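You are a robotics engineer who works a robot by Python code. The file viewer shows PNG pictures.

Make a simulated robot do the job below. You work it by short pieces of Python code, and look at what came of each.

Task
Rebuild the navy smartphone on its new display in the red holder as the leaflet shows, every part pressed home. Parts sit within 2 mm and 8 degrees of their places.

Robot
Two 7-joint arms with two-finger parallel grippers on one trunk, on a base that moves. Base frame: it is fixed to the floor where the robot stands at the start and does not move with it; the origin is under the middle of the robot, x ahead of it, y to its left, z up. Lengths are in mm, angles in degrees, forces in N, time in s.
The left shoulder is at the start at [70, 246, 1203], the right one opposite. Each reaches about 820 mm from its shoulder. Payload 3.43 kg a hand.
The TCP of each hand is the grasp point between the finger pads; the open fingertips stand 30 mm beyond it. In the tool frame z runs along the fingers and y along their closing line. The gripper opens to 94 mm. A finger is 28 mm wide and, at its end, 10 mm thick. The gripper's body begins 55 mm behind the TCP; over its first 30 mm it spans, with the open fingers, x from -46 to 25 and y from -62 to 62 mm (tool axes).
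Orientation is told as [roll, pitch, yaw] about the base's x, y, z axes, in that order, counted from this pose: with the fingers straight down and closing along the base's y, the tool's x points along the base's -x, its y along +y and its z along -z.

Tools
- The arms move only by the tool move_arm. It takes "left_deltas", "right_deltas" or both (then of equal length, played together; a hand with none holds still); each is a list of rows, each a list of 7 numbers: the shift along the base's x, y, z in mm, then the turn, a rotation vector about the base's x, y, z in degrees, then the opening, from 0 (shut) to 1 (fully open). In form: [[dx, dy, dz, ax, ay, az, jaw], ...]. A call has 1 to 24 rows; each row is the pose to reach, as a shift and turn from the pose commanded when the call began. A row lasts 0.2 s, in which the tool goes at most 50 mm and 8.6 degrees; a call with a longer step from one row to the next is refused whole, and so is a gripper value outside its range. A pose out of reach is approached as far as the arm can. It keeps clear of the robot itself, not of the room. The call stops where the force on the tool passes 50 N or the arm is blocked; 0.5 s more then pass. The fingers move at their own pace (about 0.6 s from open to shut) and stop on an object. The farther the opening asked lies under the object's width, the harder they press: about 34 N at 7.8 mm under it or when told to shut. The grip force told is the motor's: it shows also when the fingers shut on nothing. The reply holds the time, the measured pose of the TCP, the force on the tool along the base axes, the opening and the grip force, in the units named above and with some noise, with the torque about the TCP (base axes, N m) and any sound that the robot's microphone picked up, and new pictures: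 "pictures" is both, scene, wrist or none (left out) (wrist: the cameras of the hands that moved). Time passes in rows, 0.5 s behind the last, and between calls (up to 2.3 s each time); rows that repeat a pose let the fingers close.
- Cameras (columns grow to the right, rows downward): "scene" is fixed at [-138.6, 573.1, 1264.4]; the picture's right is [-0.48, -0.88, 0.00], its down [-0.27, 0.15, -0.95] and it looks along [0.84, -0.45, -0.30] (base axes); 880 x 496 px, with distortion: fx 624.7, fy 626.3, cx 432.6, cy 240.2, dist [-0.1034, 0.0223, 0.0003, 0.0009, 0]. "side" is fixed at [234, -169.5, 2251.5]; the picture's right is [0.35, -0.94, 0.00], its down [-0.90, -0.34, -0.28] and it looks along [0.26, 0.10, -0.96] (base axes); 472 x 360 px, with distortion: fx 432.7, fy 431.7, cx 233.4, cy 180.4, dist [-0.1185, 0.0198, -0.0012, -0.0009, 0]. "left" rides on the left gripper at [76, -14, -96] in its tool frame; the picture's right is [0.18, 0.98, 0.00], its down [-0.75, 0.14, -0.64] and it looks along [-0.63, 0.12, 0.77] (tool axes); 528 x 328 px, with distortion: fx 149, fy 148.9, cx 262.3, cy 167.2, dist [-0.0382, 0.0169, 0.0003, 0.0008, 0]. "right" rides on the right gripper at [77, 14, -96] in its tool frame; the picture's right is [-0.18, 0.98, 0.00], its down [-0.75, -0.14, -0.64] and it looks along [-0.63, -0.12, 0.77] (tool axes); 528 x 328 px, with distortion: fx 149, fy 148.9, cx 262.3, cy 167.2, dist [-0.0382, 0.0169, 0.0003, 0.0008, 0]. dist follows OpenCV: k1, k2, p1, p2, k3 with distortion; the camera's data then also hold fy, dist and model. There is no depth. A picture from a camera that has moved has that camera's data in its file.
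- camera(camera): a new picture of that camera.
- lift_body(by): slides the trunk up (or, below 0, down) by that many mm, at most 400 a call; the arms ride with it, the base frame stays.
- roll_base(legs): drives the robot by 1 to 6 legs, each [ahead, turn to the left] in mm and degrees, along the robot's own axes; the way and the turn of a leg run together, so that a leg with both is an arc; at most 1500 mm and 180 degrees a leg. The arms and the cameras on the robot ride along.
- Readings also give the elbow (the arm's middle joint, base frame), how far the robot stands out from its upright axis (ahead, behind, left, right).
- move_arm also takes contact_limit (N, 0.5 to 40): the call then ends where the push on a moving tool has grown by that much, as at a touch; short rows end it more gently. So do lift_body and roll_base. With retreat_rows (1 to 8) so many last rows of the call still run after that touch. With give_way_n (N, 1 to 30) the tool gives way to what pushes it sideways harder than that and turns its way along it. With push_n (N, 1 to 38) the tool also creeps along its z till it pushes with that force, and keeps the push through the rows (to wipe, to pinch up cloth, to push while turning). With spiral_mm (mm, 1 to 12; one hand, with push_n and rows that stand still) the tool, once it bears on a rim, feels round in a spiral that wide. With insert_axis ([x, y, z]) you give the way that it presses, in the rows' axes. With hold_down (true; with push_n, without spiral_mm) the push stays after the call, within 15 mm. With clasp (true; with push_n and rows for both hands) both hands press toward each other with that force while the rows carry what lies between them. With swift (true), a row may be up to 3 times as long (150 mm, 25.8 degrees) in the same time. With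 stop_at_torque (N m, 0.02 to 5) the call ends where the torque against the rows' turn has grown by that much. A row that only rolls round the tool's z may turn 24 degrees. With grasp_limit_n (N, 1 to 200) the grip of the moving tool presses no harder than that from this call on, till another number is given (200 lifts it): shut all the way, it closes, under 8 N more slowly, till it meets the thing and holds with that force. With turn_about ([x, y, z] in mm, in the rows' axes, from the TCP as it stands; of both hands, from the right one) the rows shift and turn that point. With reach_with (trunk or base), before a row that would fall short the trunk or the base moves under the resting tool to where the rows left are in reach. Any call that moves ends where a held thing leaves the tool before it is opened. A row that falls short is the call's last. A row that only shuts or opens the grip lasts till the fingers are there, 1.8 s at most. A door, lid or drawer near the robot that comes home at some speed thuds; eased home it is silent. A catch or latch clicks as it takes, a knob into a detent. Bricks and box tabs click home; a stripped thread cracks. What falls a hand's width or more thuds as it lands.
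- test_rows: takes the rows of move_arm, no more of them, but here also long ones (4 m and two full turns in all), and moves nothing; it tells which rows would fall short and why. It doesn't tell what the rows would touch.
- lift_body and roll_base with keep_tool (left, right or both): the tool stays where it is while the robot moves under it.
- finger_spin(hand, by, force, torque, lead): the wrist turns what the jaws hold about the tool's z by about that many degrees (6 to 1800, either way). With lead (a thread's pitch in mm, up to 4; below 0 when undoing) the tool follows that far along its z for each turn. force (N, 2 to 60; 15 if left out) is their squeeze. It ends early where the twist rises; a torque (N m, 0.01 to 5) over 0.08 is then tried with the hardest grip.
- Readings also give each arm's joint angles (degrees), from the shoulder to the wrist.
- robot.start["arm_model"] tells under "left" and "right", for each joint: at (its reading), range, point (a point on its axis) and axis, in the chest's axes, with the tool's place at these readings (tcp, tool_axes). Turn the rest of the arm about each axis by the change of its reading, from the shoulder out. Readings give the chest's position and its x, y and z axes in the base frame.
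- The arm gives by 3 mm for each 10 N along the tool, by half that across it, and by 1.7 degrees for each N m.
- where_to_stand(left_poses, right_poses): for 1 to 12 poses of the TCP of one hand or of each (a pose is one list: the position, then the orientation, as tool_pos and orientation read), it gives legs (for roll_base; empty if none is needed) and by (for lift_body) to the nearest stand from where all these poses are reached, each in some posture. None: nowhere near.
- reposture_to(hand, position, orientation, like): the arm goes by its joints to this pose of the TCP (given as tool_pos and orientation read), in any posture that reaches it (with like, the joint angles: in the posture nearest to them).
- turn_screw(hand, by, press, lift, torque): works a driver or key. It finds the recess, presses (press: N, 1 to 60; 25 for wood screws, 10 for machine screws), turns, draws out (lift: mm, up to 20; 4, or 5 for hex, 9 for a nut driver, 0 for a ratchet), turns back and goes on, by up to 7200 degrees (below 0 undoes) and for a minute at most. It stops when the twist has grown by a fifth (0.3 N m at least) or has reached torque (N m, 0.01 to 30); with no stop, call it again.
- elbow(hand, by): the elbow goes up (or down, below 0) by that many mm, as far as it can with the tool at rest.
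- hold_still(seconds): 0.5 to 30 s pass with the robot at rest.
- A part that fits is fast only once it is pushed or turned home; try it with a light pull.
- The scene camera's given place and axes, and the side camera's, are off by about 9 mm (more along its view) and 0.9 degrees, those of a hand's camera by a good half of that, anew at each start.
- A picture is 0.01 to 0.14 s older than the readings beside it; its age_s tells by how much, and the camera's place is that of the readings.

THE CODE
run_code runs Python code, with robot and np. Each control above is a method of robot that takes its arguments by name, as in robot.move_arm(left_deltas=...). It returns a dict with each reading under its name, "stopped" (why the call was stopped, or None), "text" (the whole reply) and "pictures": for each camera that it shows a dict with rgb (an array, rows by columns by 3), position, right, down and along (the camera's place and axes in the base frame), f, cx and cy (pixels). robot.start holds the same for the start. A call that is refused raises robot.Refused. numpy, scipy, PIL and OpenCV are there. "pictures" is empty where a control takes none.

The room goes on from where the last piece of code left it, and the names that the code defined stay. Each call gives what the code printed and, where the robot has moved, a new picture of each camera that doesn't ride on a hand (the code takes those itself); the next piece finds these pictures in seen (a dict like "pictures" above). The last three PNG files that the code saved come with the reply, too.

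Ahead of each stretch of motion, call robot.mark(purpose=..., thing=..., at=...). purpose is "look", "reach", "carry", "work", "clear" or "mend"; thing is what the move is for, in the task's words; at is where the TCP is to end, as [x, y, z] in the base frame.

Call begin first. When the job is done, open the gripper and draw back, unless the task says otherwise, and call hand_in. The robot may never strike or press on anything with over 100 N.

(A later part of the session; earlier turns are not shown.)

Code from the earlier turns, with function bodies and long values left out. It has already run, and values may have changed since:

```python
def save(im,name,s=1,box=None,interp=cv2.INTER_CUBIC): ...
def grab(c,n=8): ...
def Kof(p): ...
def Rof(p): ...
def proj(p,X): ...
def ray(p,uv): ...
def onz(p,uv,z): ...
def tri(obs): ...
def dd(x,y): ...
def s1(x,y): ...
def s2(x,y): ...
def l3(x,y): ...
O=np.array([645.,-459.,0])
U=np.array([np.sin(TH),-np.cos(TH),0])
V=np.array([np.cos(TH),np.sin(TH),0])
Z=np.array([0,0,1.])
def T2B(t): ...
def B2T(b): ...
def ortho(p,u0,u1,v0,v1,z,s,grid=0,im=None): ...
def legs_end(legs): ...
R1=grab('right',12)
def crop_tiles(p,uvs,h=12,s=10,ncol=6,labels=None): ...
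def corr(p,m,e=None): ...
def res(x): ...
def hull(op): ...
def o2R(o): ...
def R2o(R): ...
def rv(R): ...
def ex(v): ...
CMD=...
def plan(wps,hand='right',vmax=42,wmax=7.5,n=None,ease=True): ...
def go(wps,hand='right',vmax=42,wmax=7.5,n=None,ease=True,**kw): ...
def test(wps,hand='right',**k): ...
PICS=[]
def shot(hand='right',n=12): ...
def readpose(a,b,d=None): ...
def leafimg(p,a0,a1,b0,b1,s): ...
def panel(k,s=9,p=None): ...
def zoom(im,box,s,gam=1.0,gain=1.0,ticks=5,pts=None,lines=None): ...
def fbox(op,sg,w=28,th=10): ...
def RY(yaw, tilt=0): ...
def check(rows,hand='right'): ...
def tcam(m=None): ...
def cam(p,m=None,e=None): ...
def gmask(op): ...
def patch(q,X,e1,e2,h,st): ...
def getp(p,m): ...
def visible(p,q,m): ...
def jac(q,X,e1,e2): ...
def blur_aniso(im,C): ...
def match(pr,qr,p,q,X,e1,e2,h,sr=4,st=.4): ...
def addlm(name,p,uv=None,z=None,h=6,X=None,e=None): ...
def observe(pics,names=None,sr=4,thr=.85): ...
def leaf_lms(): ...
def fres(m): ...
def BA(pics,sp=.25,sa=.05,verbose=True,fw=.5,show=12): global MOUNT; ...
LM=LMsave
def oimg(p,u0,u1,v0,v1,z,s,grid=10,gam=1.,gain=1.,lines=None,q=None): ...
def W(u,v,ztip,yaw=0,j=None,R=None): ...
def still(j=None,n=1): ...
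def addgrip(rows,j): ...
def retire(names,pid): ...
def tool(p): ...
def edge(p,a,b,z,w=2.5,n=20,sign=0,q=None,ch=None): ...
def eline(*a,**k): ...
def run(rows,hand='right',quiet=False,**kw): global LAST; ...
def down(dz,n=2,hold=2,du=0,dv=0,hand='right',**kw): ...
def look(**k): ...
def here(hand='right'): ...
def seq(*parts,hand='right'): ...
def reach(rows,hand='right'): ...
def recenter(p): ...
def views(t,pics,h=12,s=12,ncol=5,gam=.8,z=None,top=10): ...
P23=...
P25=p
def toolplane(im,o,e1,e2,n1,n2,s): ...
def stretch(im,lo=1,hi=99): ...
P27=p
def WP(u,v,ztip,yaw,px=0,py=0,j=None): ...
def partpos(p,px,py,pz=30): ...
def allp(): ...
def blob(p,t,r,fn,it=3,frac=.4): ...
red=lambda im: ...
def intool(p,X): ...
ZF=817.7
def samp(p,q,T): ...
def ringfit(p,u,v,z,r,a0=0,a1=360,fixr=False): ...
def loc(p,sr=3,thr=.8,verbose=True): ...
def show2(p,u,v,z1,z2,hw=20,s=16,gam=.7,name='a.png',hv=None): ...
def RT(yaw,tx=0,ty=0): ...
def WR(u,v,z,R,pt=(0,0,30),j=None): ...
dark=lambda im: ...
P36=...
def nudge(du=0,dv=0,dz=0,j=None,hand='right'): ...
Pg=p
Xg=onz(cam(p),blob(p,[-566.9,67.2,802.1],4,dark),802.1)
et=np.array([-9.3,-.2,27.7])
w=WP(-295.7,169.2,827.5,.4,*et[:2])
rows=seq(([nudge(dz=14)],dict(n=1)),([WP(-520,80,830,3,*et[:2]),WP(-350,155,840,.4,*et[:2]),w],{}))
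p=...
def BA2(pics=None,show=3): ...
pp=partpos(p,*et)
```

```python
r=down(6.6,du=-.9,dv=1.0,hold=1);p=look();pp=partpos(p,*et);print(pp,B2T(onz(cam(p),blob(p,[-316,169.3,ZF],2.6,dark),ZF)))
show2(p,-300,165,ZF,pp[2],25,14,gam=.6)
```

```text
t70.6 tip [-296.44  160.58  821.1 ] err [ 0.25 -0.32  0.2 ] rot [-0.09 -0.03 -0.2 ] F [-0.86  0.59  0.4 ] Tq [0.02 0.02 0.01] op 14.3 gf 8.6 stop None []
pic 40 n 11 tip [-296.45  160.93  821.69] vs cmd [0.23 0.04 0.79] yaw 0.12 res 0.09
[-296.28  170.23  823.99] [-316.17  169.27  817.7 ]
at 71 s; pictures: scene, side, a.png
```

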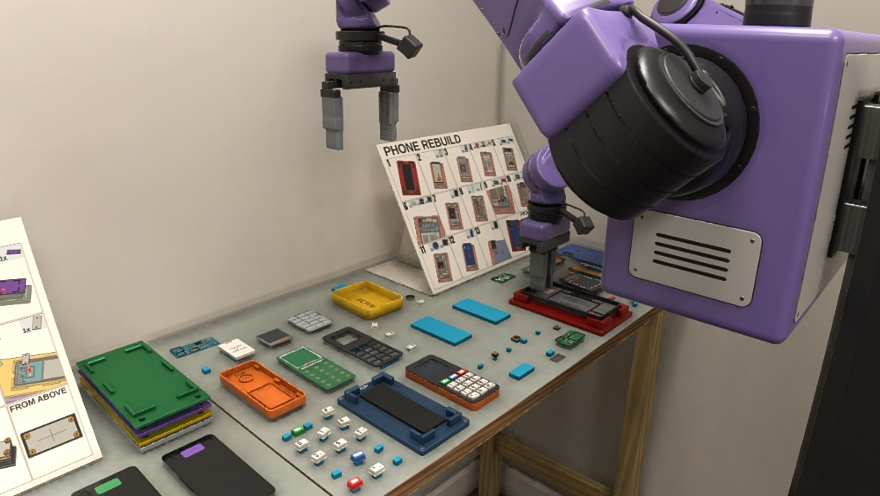

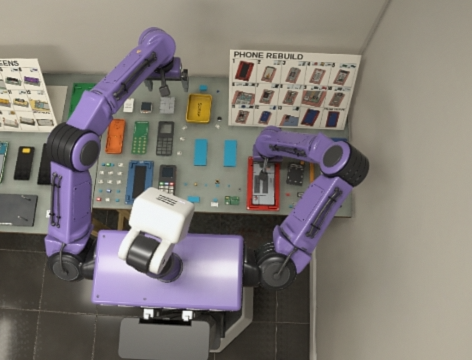

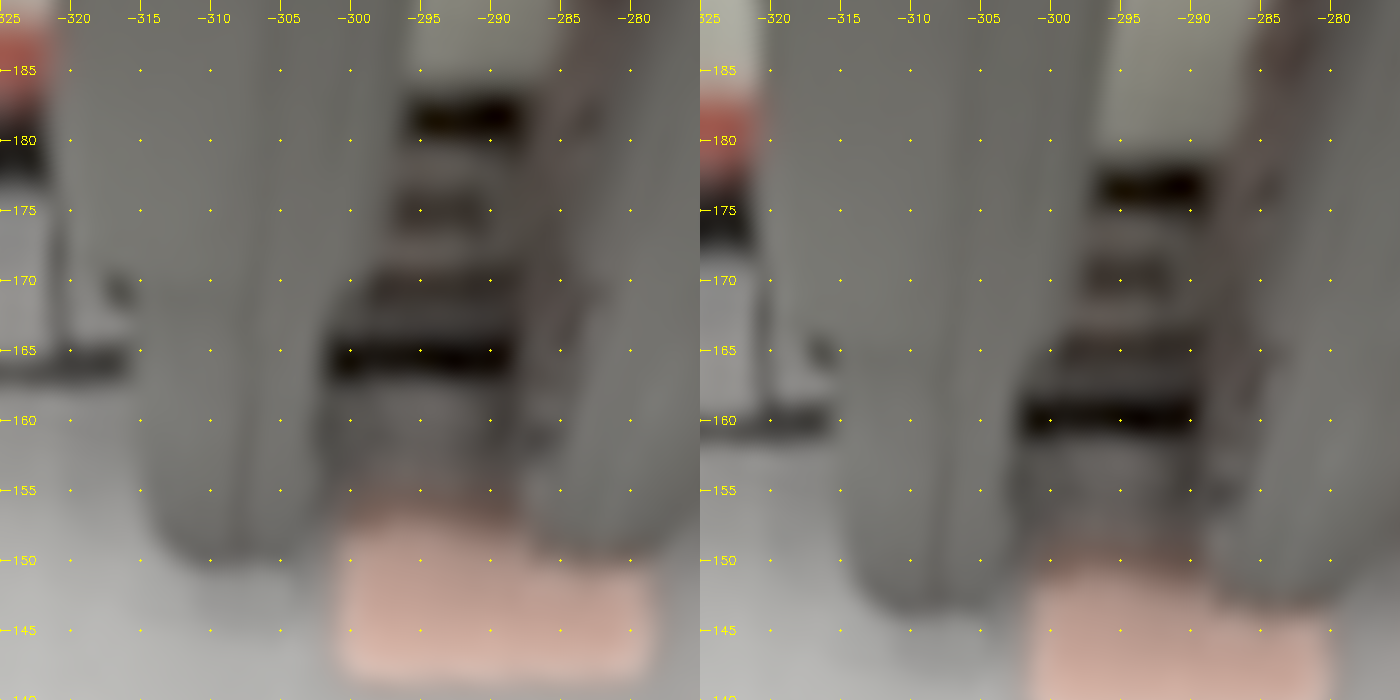

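```python
r=down(2.2,du=.5,dv=-.4);p=look();pp=partpos(p,*et);print(pp)
show2(p,-300,165,ZF,pp[2],25,14,gam=.6)
```

```text
t71.5 tip [-295.49  160.9   820.4 ] err [0.69 0.4  1.7 ] rot [-0.09 -0.03 -0.2 ] F [-0.13  0.62  1.97] Tq [ 0.02  0.03 -0.02] op 14.3 gf 7.9 stop None []
pic 41 n 10 tip [-296.18  160.9   819.76] vs cmd [0.01 0.4  1.06] yaw 0.14 res 0.07
[-296.01  170.2   822.06]
at 72 s; pictures: scene, side, a.png
```

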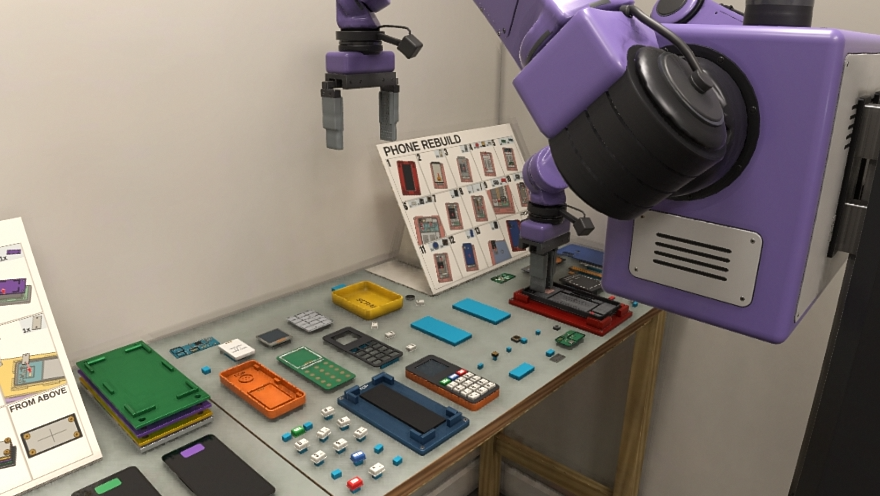

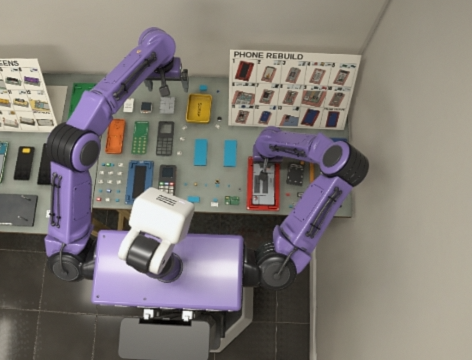

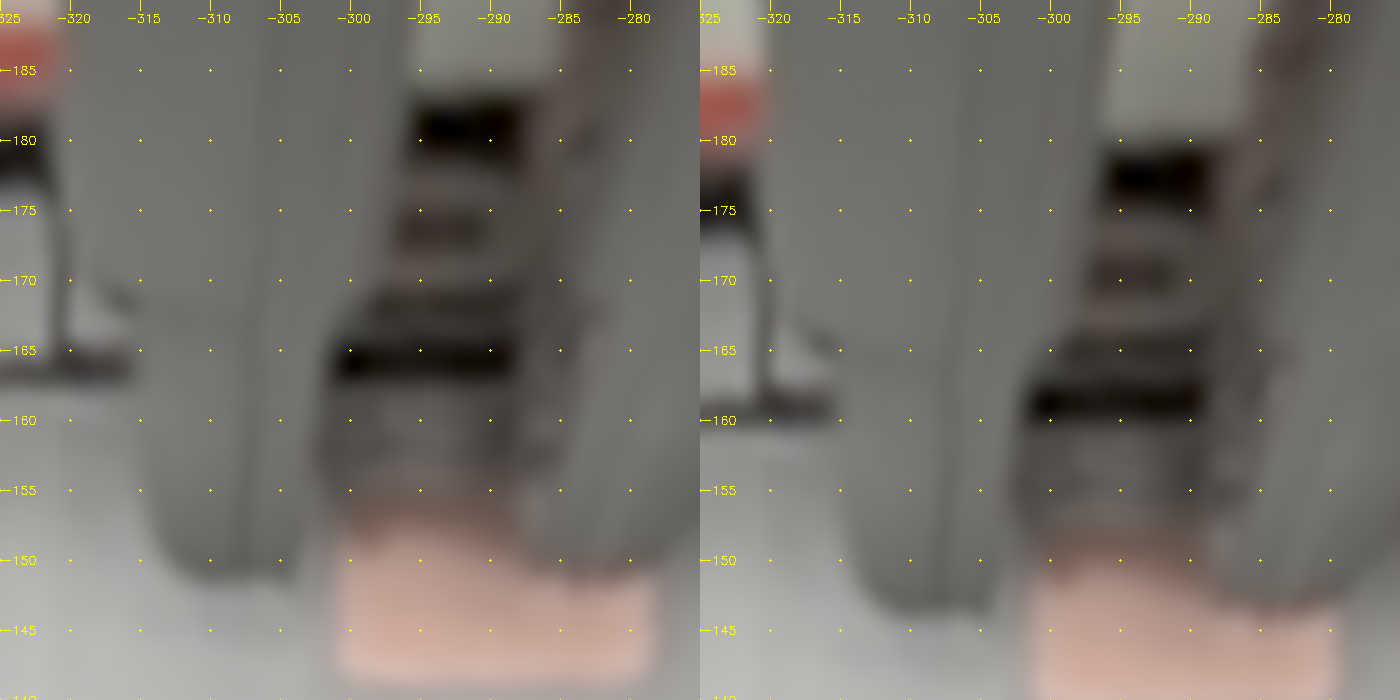

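```python
r=run(seq(([nudge(.4,-.6,.5)],dict(n=1)),('hold',1)));p=look();pp=partpos(p,*et);print(pp)
if abs(pp[0]+295.6)<.4 and abs(pp[1]-169.7)<.4:
    r=run(seq(('grip',19)));p=look()
show2(p,-300,165,ZF,ZF+2.3,25,14,gam=.6)
```

```text
t72.1 tip [-297.64  161.58  820.3 ] err [-1.8   1.68  1.1 ] rot [ 0.   0.  -0.2] F [-0.48  0.79  1.1 ] Tq [ 0.02  0.08 -0.02] op 14.4 gf 8.1 stop None []
pic 42 n 10 tip [-295.75  160.42  819.78] vs cmd [0.07 0.56 0.58] yaw 0.14 res 0.07
[-295.58  169.72  822.07]
t72.8 tip [-297.35  161.49  820.3 ] err [-1.52  1.59  1.1 ] rot [ 0.   0.  -0.2] F [0.23 0.31 0.94] Tq [-0.01 -0.02 -0.02] op 19.6 gf 0.0 stop None []
pic 43 n 10 tip [-295.39  160.36  819.85] vs cmd [0.43 0.49 0.65] yaw 0.13 res 0.06
at 73 s; pictures: scene, side, a.png
```

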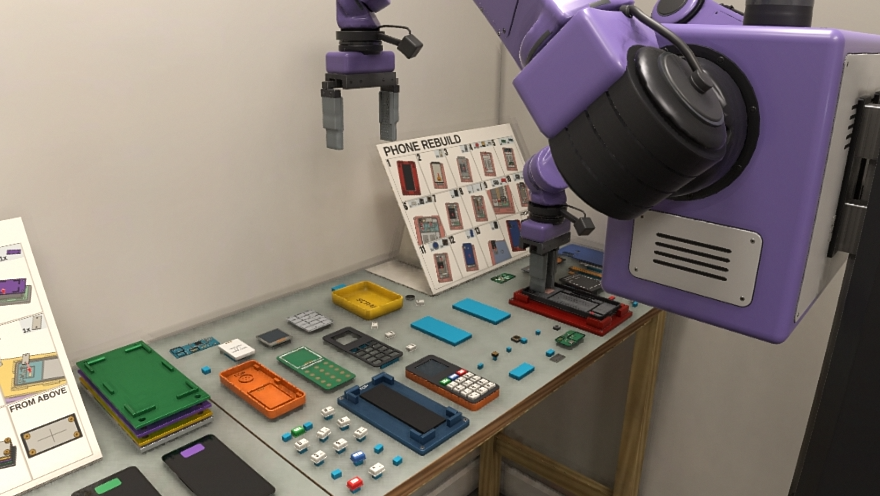

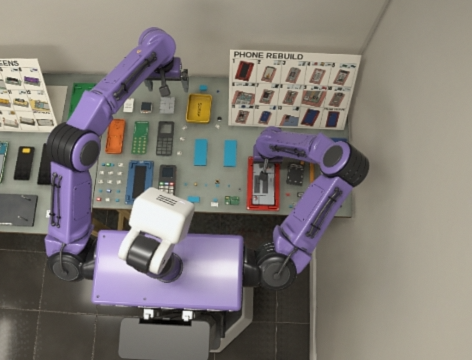

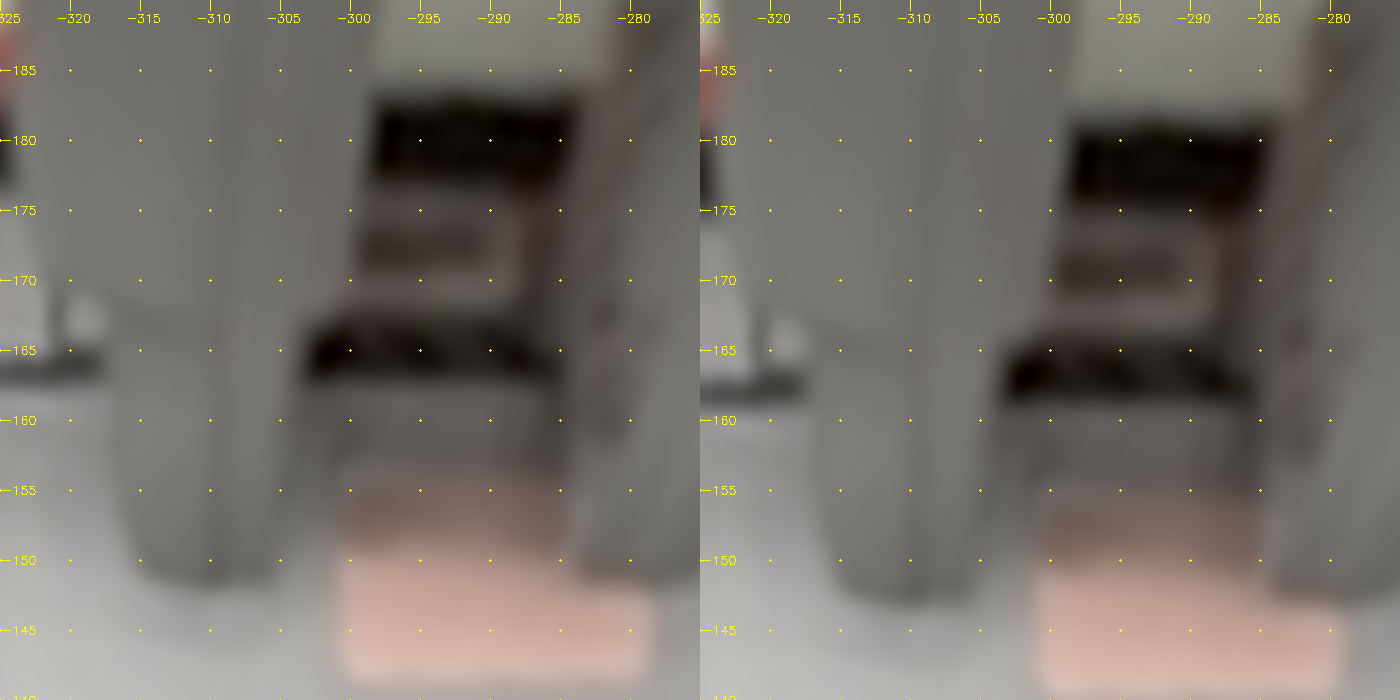

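```python
P43=p
Rq=RT(.4,-12);ptq=(-12.5,0,30)
robot.mark(purpose='work',thing='earpiece',at=WR(-295.6,170,830,Rq,ptq)[0].tolist())
r=run(seq(([nudge(dz=6)],dict(n=1)),([WR(-295.6,180,834,Rq,ptq,30)],dict(n=3))));p=look();P44=p
show2(p,-300,170,ZF,ZF+2.3,25,14,gam=.7)
d=B2T(cam(p)['position'])-[-295,170,ZF];print(d/d[2])
```

```text
t74.0 tip [-294.73  168.98  837.47] err [0.79 1.26 0.86] rot [-0.03  0.09 -0.1 ] F [-0.03  0.22  0.1 ] Tq [-0.01  0.    0.  ] op 30.4 gf 0.0 stop None []
pic 44 n 9 tip [-295.59  168.08  836.59] vs cmd [-0.05  0.29 -0.  ] yaw 0.01 res 0.10
[-0.1  -0.36  1.  ]
at 74 s; pictures: scene, side, a.png
```

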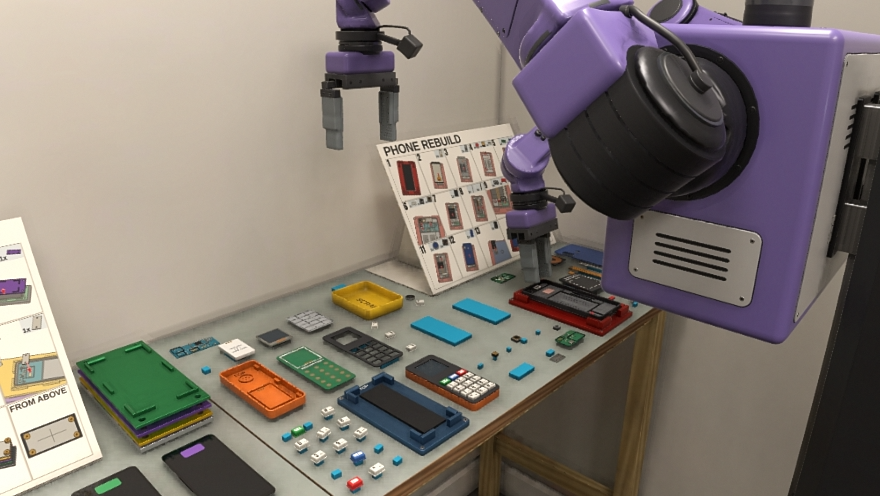

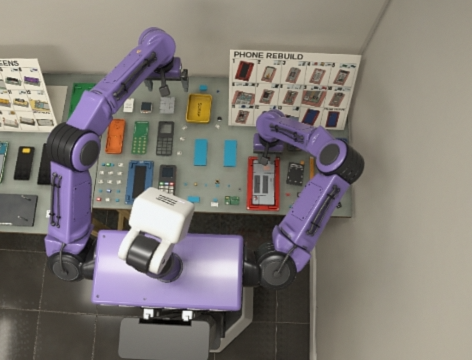

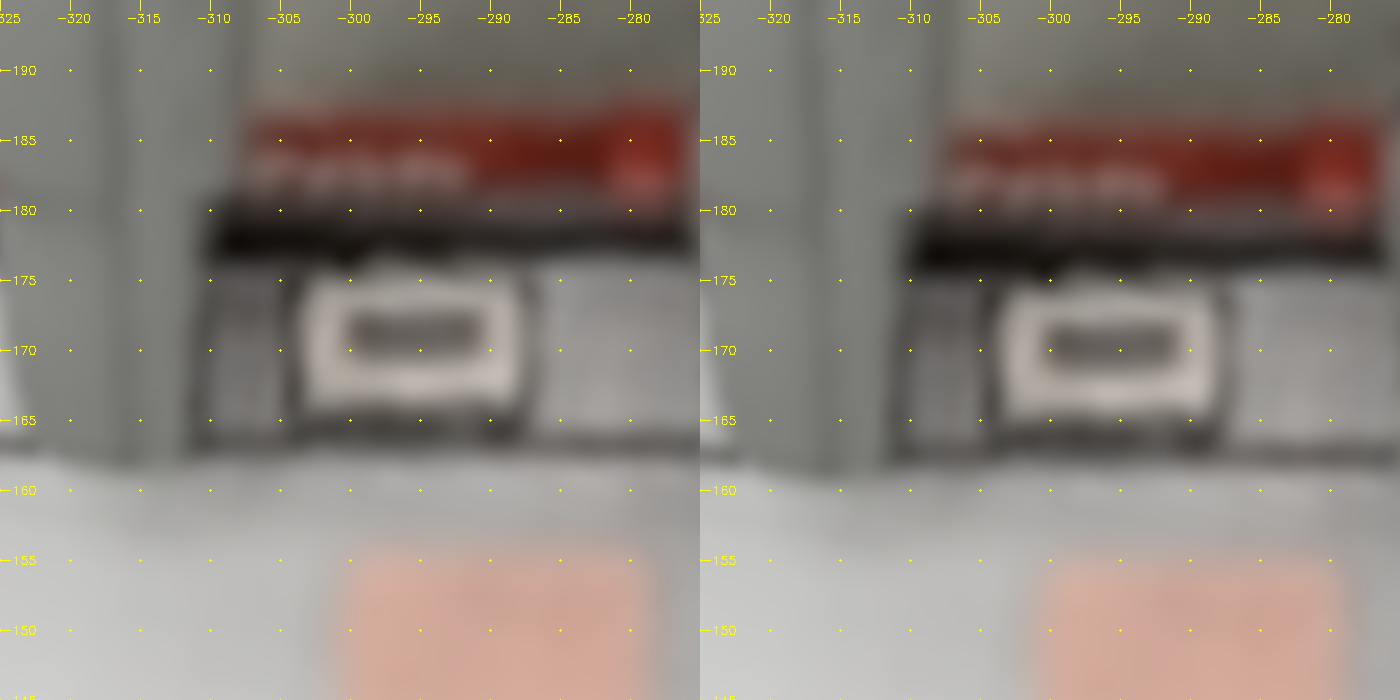

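```python
rows=seq(([WR(-295.6,168.6,826,Rq,ptq,0)],dict(n=3)),('grip',0),([WR(-295.6,168.6,818.6,Rq,ptq,0)],dict(n=3)),('hold',2))
r=run(rows,grasp_limit_n=10);p=look();print(partpos(p,*ptq))
show2(p,-300,170,ZF,ZF+2.3,25,14,gam=.7)
```

```text
t75.8 tip [-295.32  157.23  823.56] err [0.22 0.86 2.36] rot [-0.   0.  -0.2] F [0.58 0.1  4.68] Tq [ 0.03 -0.03  0.01] op 0.0 gf 26.1 stop None []
pic 45 n 10 tip [-295.49  157.02  823.06] vs cmd [0.07 0.64 1.87] yaw 0.05 res 0.12
[-295.5   169.25  820.47]
at 76 s; pictures: scene, side, a.png
```

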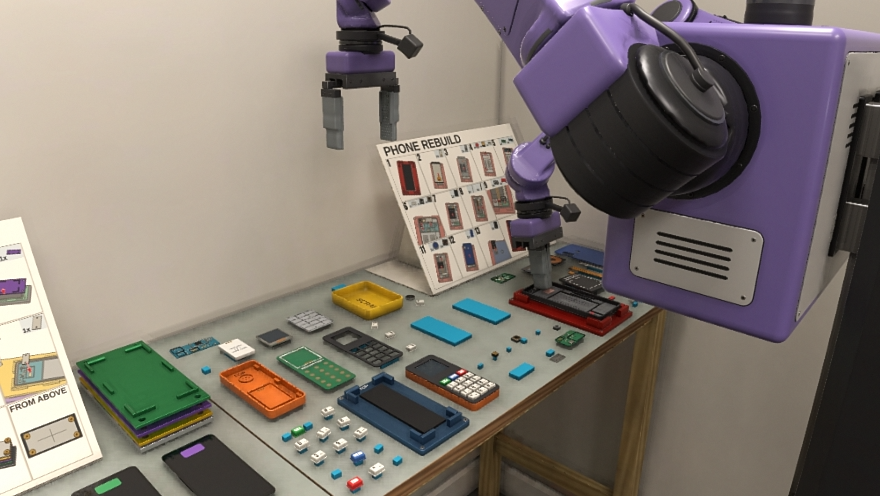

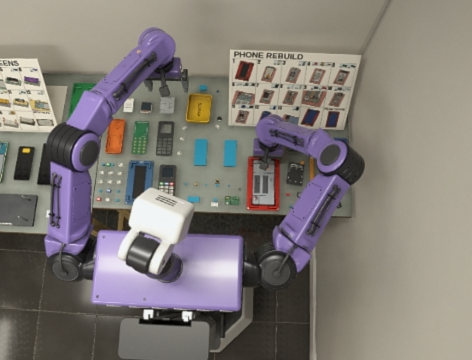

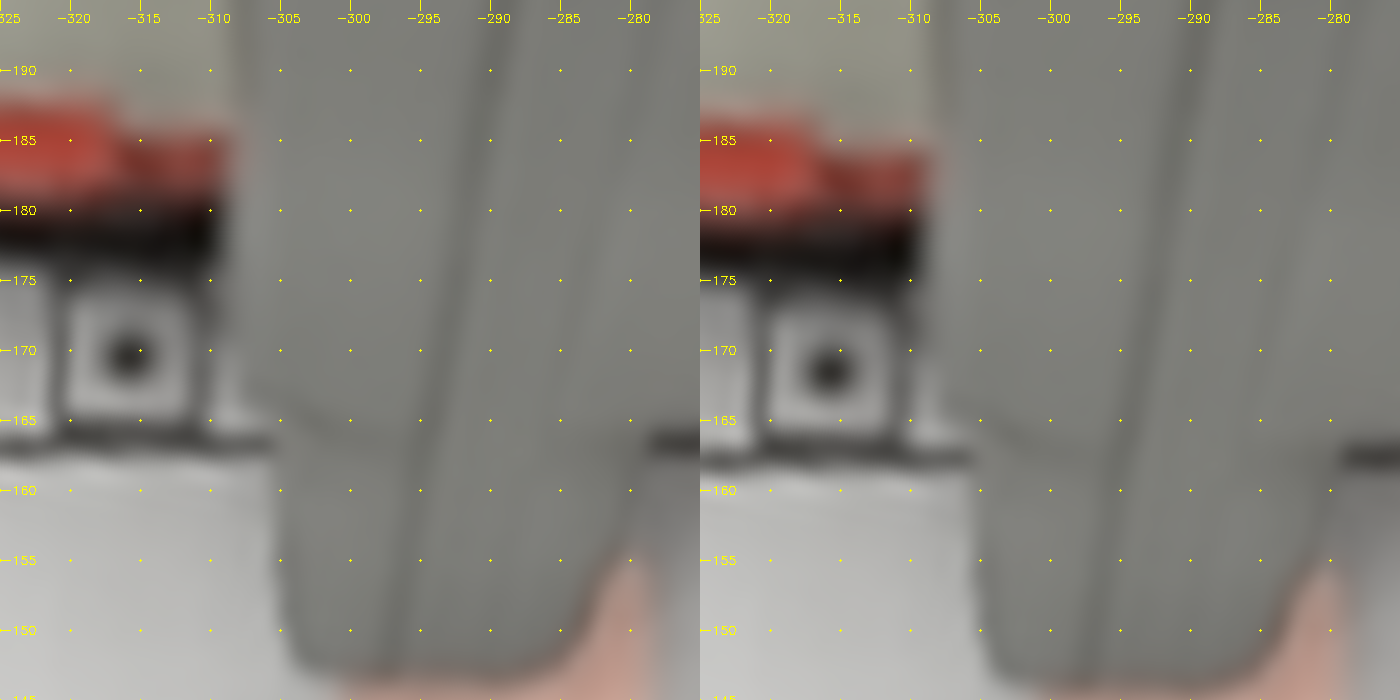

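```python
r=down(3.2);p=look();print(partpos(p,*ptq))
```

```text
t76.7 tip [-295.37  157.29  823.32] err [0.19 0.76 5.36] rot [ 0.09 -0.28 -0.4 ] F [ 0.45  0.19 10.66] Tq [ 0.11 -0.05  0.  ] op 0.0 gf 26.1 stop None []
pic 46 n 10 tip [-295.48  157.    822.84] vs cmd [0.07 0.47 4.87] yaw 0.05 res 0.11
[-295.49  169.24  820.3 ]
at 77 s; pictures: scene, side
```

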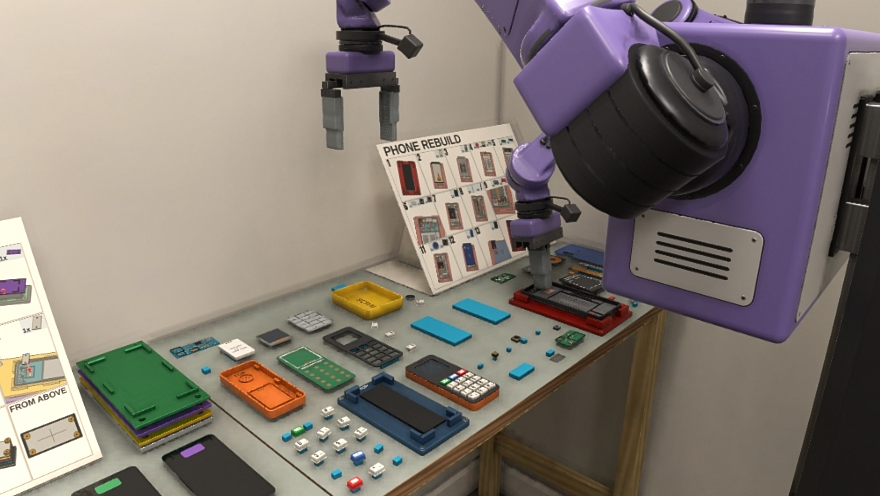

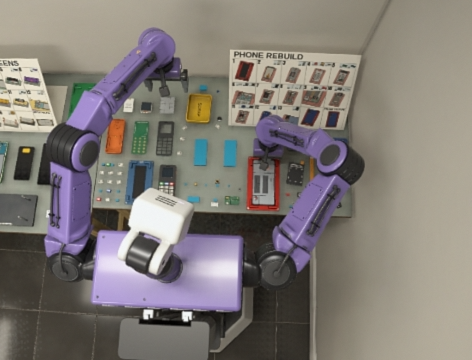

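```python
robot.mark(purpose='clear',thing='earpiece',at=WR(-300,176,838,Rq,ptq)[0].tolist())
r=run(seq(([nudge(dz=10,j=8)],dict(n=1)),([WR(-297,176,836,RT(.4,-9),ptq,26)],dict(n=2))));p=look();P47=p
save(np.hstack([oimg(q,-320,-275,150,190,ZF+2.4,16,5,gam=.7) for q in(P44,P47)]),'a.png')
for q in(P44,P47): print(B2T(onz(cam(q),blob(q,[-295.6,170,820.2],3.2,dark),820.2)))
orange=lambda im:(im[...,0]-im[...,2])
o=[(cam(q),blob(q,[-534.5,82,809.5],7,orange)) for q in(R1,P23,P25,P27,P36,Pg)]
X,e=tri(o);print('fcam',B2T(X),e)
save(np.hstack([oimg(q,-547,-522,70,95,X[2],20,5,gam=.8) for q in(P23,P27,P36)]),'b.png')
```

```text
t77.9 tip [-296.23  164.44  838.8 ] err [0.68 0.99 0.81] rot [-0.13  0.38  0.1 ] F [-0.31 -0.63  0.1 ] Tq [-0.01 -0.03 -0.02] op 25.9 gf 0.0 stop None []
pic 47 n 8 tip [-296.66  164.15  837.53] vs cmd [ 0.32  0.66 -0.45] yaw 0.49 res 0.07
[-295.65  170.15  820.2 ]
[-295.92  170.08  820.2 ]
fcam [-530.94   78.07  815.96] [array([ 1.1, -1.8]), array([-3.3, -1.3]), array([-3.5, -1.1]), array([-3.5, -1.5]), array([2.3, 2. ]), array([5.5, 3.5])]
at 78 s; pictures: scene, side, a.png, b.png
```

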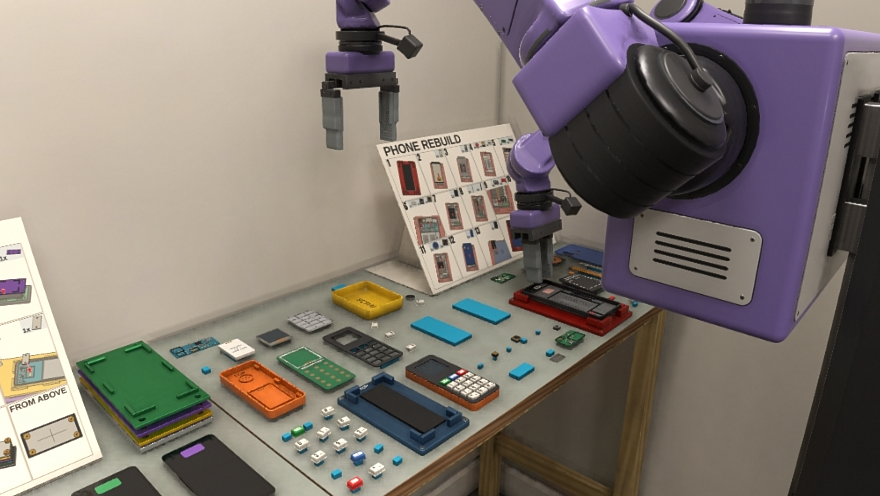

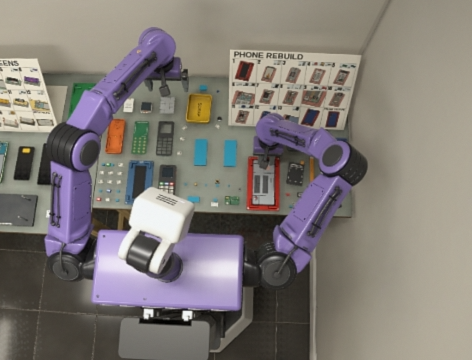

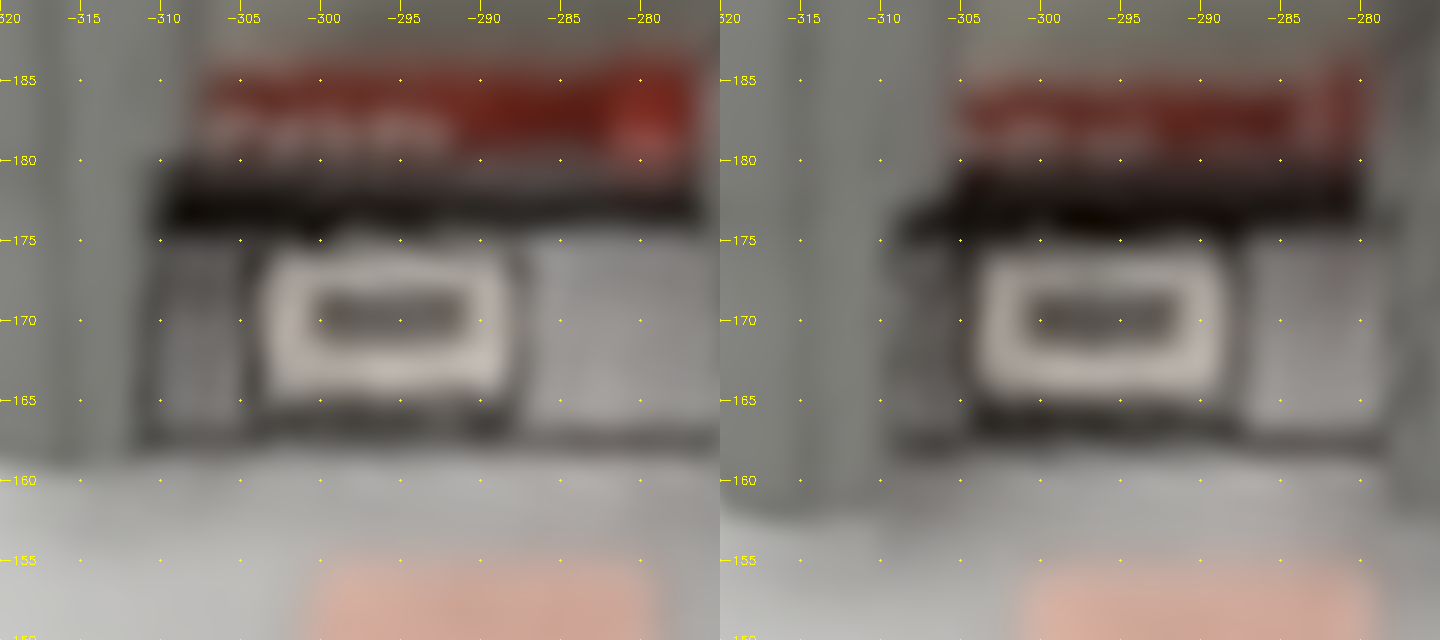

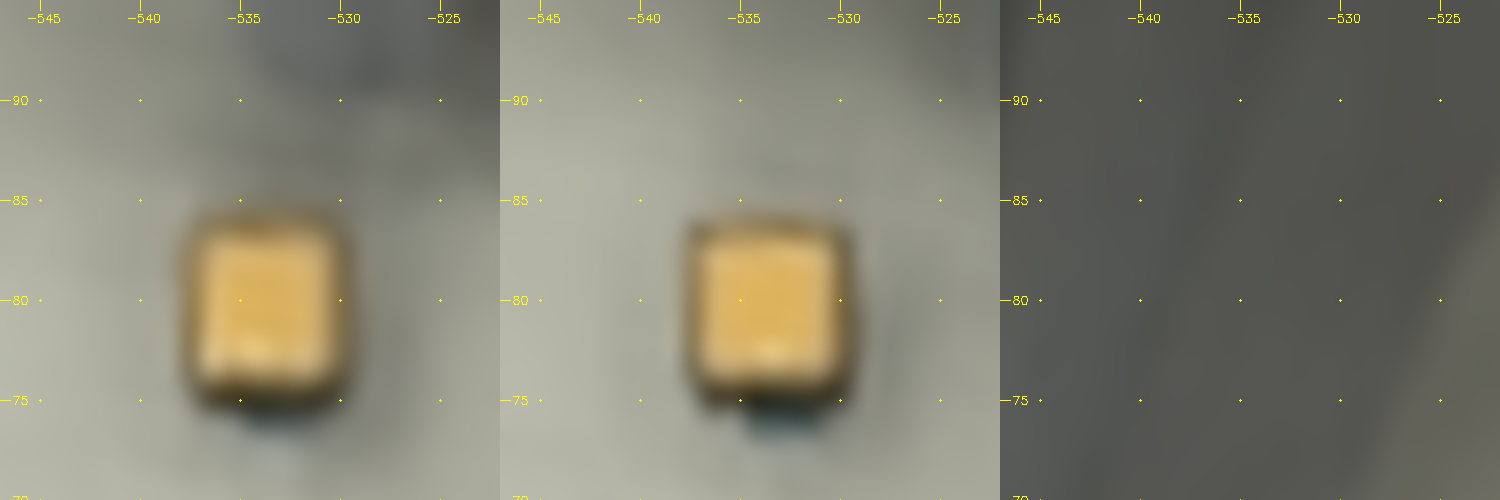

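```python
o=[(cam(q),blob(q,[-534.5,82,809.5],7,orange)) for q in(R1,P23,P25,P27,PICS[5],PICS[4])]
X,e=tri(o);print('fcam',B2T(X),e);fc=B2T(X)
w=WP(fc[0],fc[1],fc[2]+4,.4,-9.3,0,16)
rows=plan([WP(-340,150,846,.4,0,0,16),WP(-515,80,828,.4,0,0,16),w])
if reach(rows) and 807<fc[2]<812:
    robot.mark(purpose='reach',thing='front camera',at=w[0].tolist())
    r=run(rows);print(r['right_joint angles']);p=look();P48=p
    print(partpos(p,-9.3,0));save(oimg(p,-560,-510,55,100,fc[2],18,5,gam=.7),'a.png')
```

```text
fcam [-534.09   82.13  810.77] [array([-0.,  0.]), array([-0.1, -0.1]), array([-0.2, -0.1]), array([-0.1, -0.2]), array([-0.4,  0.2]), array([-0.1, -0. ])]
8 every row is in reach
t80.0 tip [-534.53   72.49  815.6 ] err [-0.71 -0.23  0.83] rot [-0.44  0.06  0.  ] F [ 0.13 -0.88 -0.7 ] Tq [-0.02 -0.02  0.02] op 16.9 gf 0.0 stop None []
[115.8, -4.9, 38.7, 108.5, -60.6, -40.1, 100.7]
pic 48 n 16 tip [-534.69   73.86  815.98] vs cmd [-0.81  1.11  1.21] yaw 0.41 res 0.06
[-534.75   83.16  815.96]
at 80 s; pictures: scene, side, a.png
```

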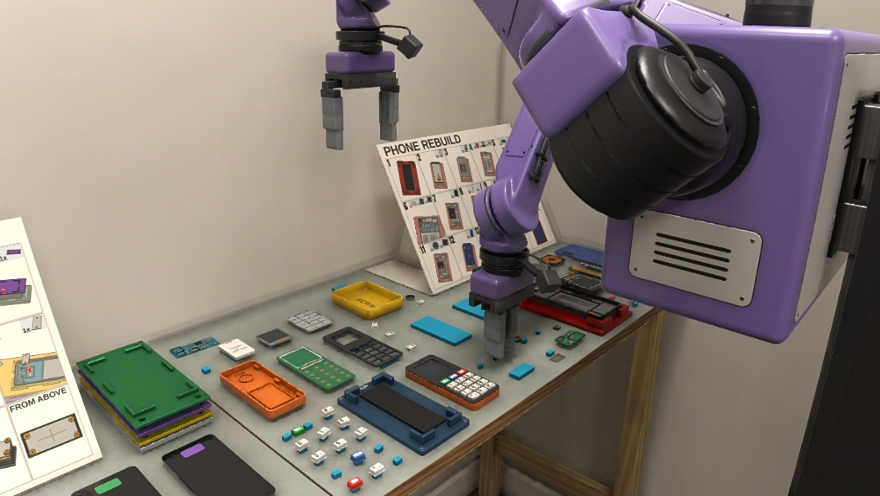

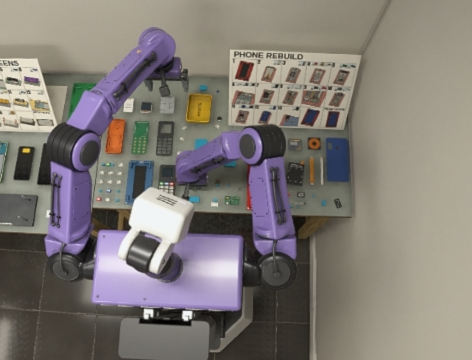

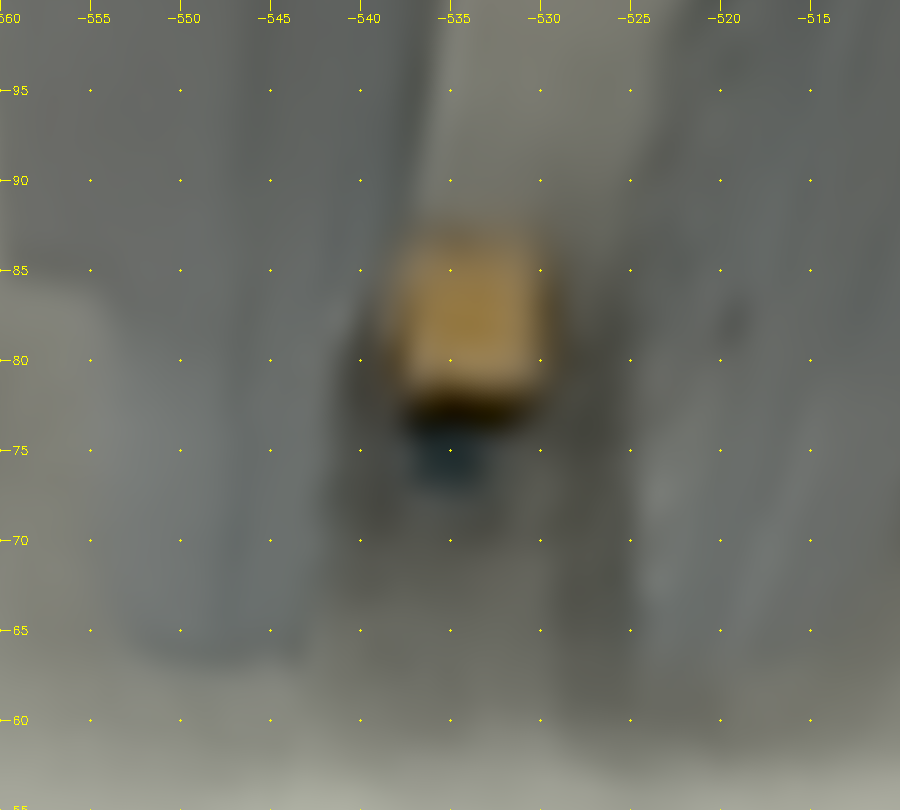

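```python
r=run(seq(([nudge(.6,-1.0,-7.0)],dict(n=2)),('hold',1)));p=look();pp=partpos(p,-9.3,0);print(pp)
if 808.0<pp[2]<809.1 and abs(pp[1]-82.2)<.8 and abs(pp[0]+534)<1.2:
    r=run(seq(('grip',0)),grasp_limit_n=6);p=look();Pg=p
    Xg=onz(cam(p),blob(p,[-534,82.2,810.8],6,orange),810.8);ft=intool(p,Xg);print(B2T(Xg),ft)
save(oimg(p,-560,-510,55,100,fc[2],18,5,gam=.6),'a.png')
```

```text
t80.7 tip [-532.22   73.62  808.8 ] err [1.05 1.89 1.03] rot [-0.35  0.1   0.  ] F [ 0.2  -1.01  0.4 ] Tq [ 0.01 -0.01 -0.01] op 16.9 gf 0.0 stop None []
pic 49 n 18 tip [-533.5    72.77  808.66] vs cmd [-0.16  1.03  0.89] yaw 0.43 res 0.07
[-533.57   82.07  808.64]
t82.2 tip [-532.09   74.    808.4 ] err [1.17 2.27 0.63] rot [-0.35  0.1   0.  ] F [ 0.18 -0.33 -0.19] Tq [ 0.01 -0.01 -0.07] op 7.3 gf 26.3 stop None []
pic 50 n 18 tip [-533.5    73.07  808.25] vs cmd [-0.17  1.38  0.48] yaw 0.45 res 0.06
[-529.96   82.84  810.8 ] [-9.73 -3.62 27.42]
at 82 s; pictures: scene, side, a.png
```

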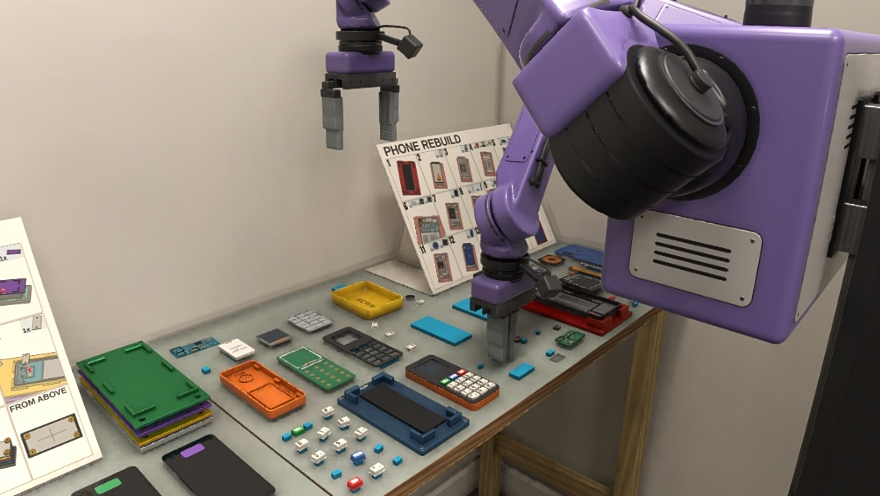

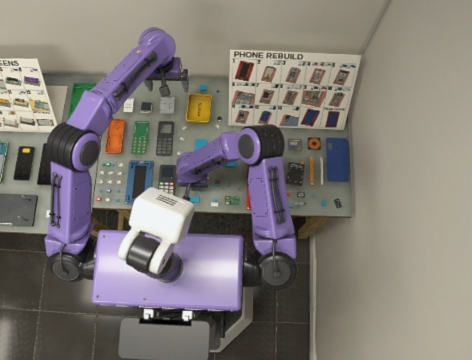

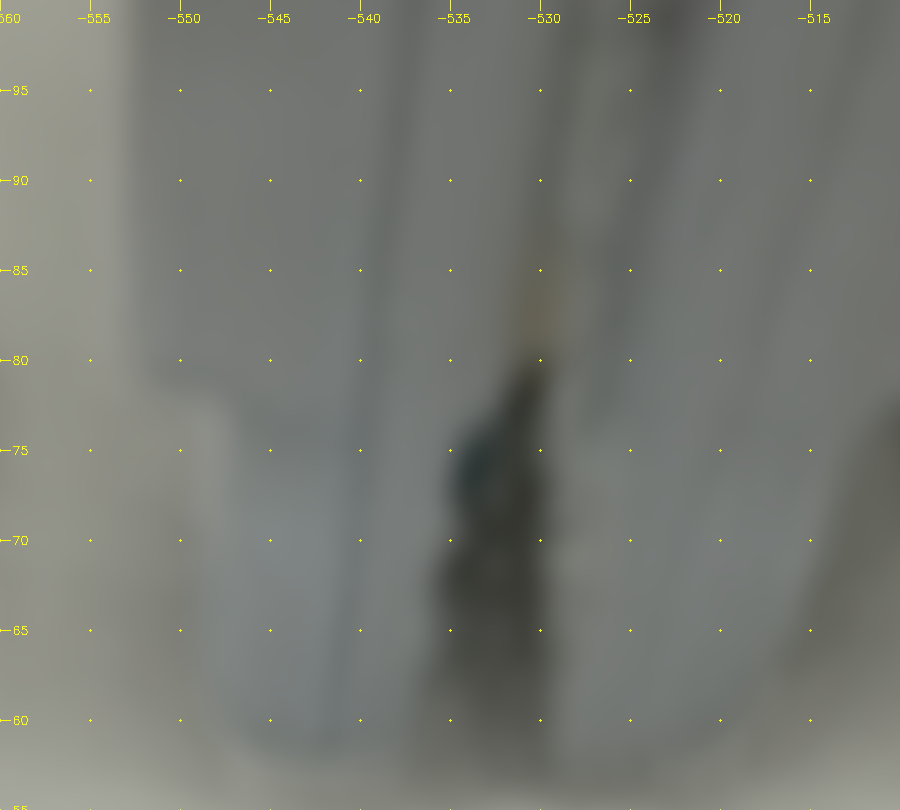

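```python
retire(['fcam'],48);ft=np.array([-9.4,-.2,27.5])
w=WP(-316.3,169.9,829,.4,*ft[:2])
rows=seq(([nudge(dz=12)],dict(n=1)),([WP(-495,92,836,.4,*ft[:2]),WP(-355,158,842,.4,*ft[:2]),w],{}))
if reach(rows):
    robot.mark(purpose='carry',thing='front camera',at=w[0].tolist())
    r=run(rows);print(r['right_joint angles']);p=look();P51=p;pp=partpos(p,*ft);print(pp,p['used'])
    show2(p,-312,165,ZF,pp[2],30,12,gam=.6)
```

```text
8 every row is in reach
t84.4 tip [-316.6   162.82  830.9 ] err [-0.22  2.43  1.9 ] rot [-0.16  0.16  0.1 ] F [ 0.29 -0.73 -0.1 ] Tq [ 0.03  0.01 -0.01] op 7.3 gf 26.3 stop None []
[119.9, 30.8, 24.6, 109.2, -61.3, -44.7, 66.0]
pic 51 n 16 tip [-316.66  161.57  829.37] vs cmd [-0.27  1.13  0.37] yaw 0.40 res 0.09
[-316.53  170.98  831.85] ['screwTL', 'coilc', 'lab', 'cam2', 'cam1', 'lsp', 'cap', 'blk1', 'cam1b', 'FtA', 'FtB', 'FtT', 'FtAt', 'FtBt', 'hscT', 'cam2b']
at 84 s; pictures: scene, side, a.png
```

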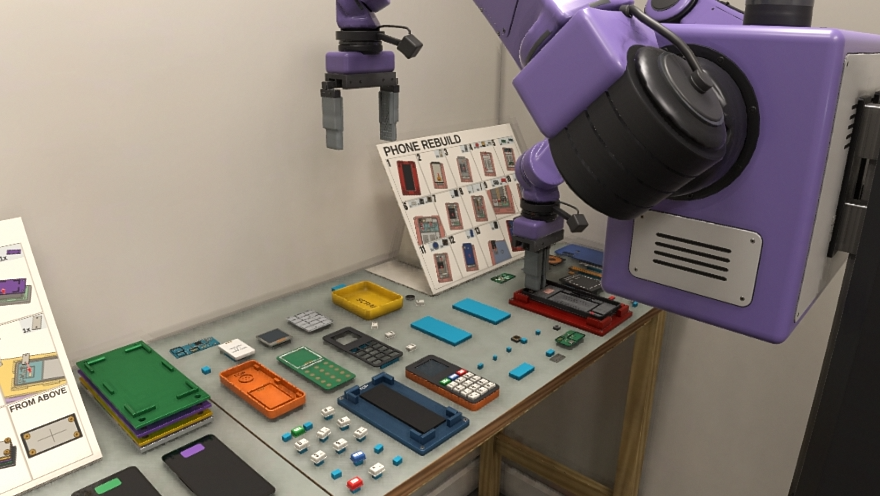

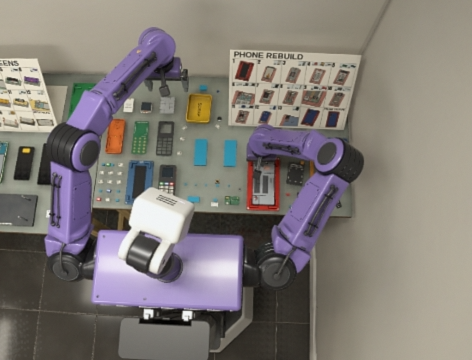

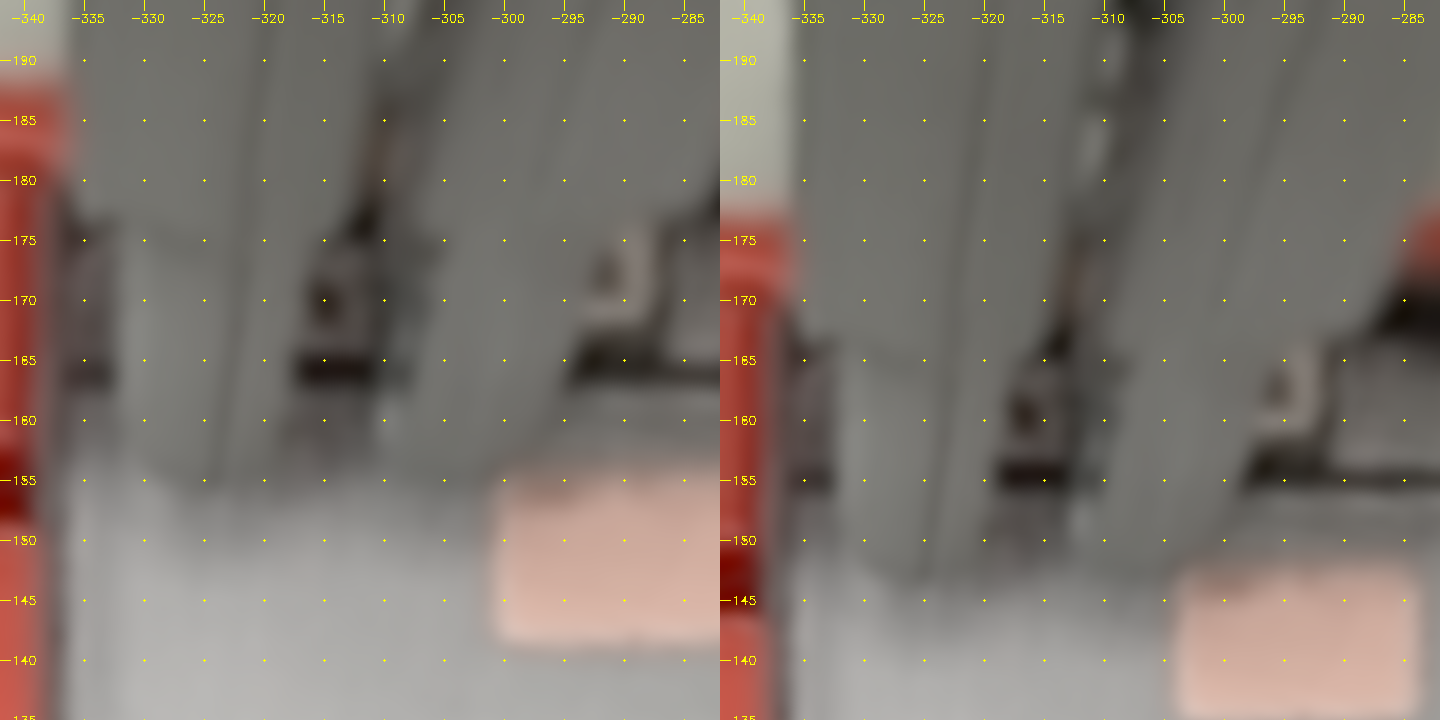

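```python
ft[0]=-9.6
r=down(6.8,du=.6,dv=-1.4,hold=1);p=look();pp=partpos(p,*ft);print(pp)
show2(p,-312,165,ZF,pp[2],25,14,gam=.6)
```

```text
t85.2 tip [-315.77  160.36  823.6 ] err [-0.04  1.37  1.4 ] rot [-0.25  0.13  0.1 ] F [-0.22 -0.35 -0.8 ] Tq [-0.01  0.04  0.01] op 7.3 gf 26.7 stop None []
pic 52 n 13 tip [-315.5   159.82  822.57] vs cmd [0.22 0.8  0.37] yaw 0.35 res 0.10
[-315.37  169.43  825.04]
at 85 s; pictures: scene, side, a.png
```

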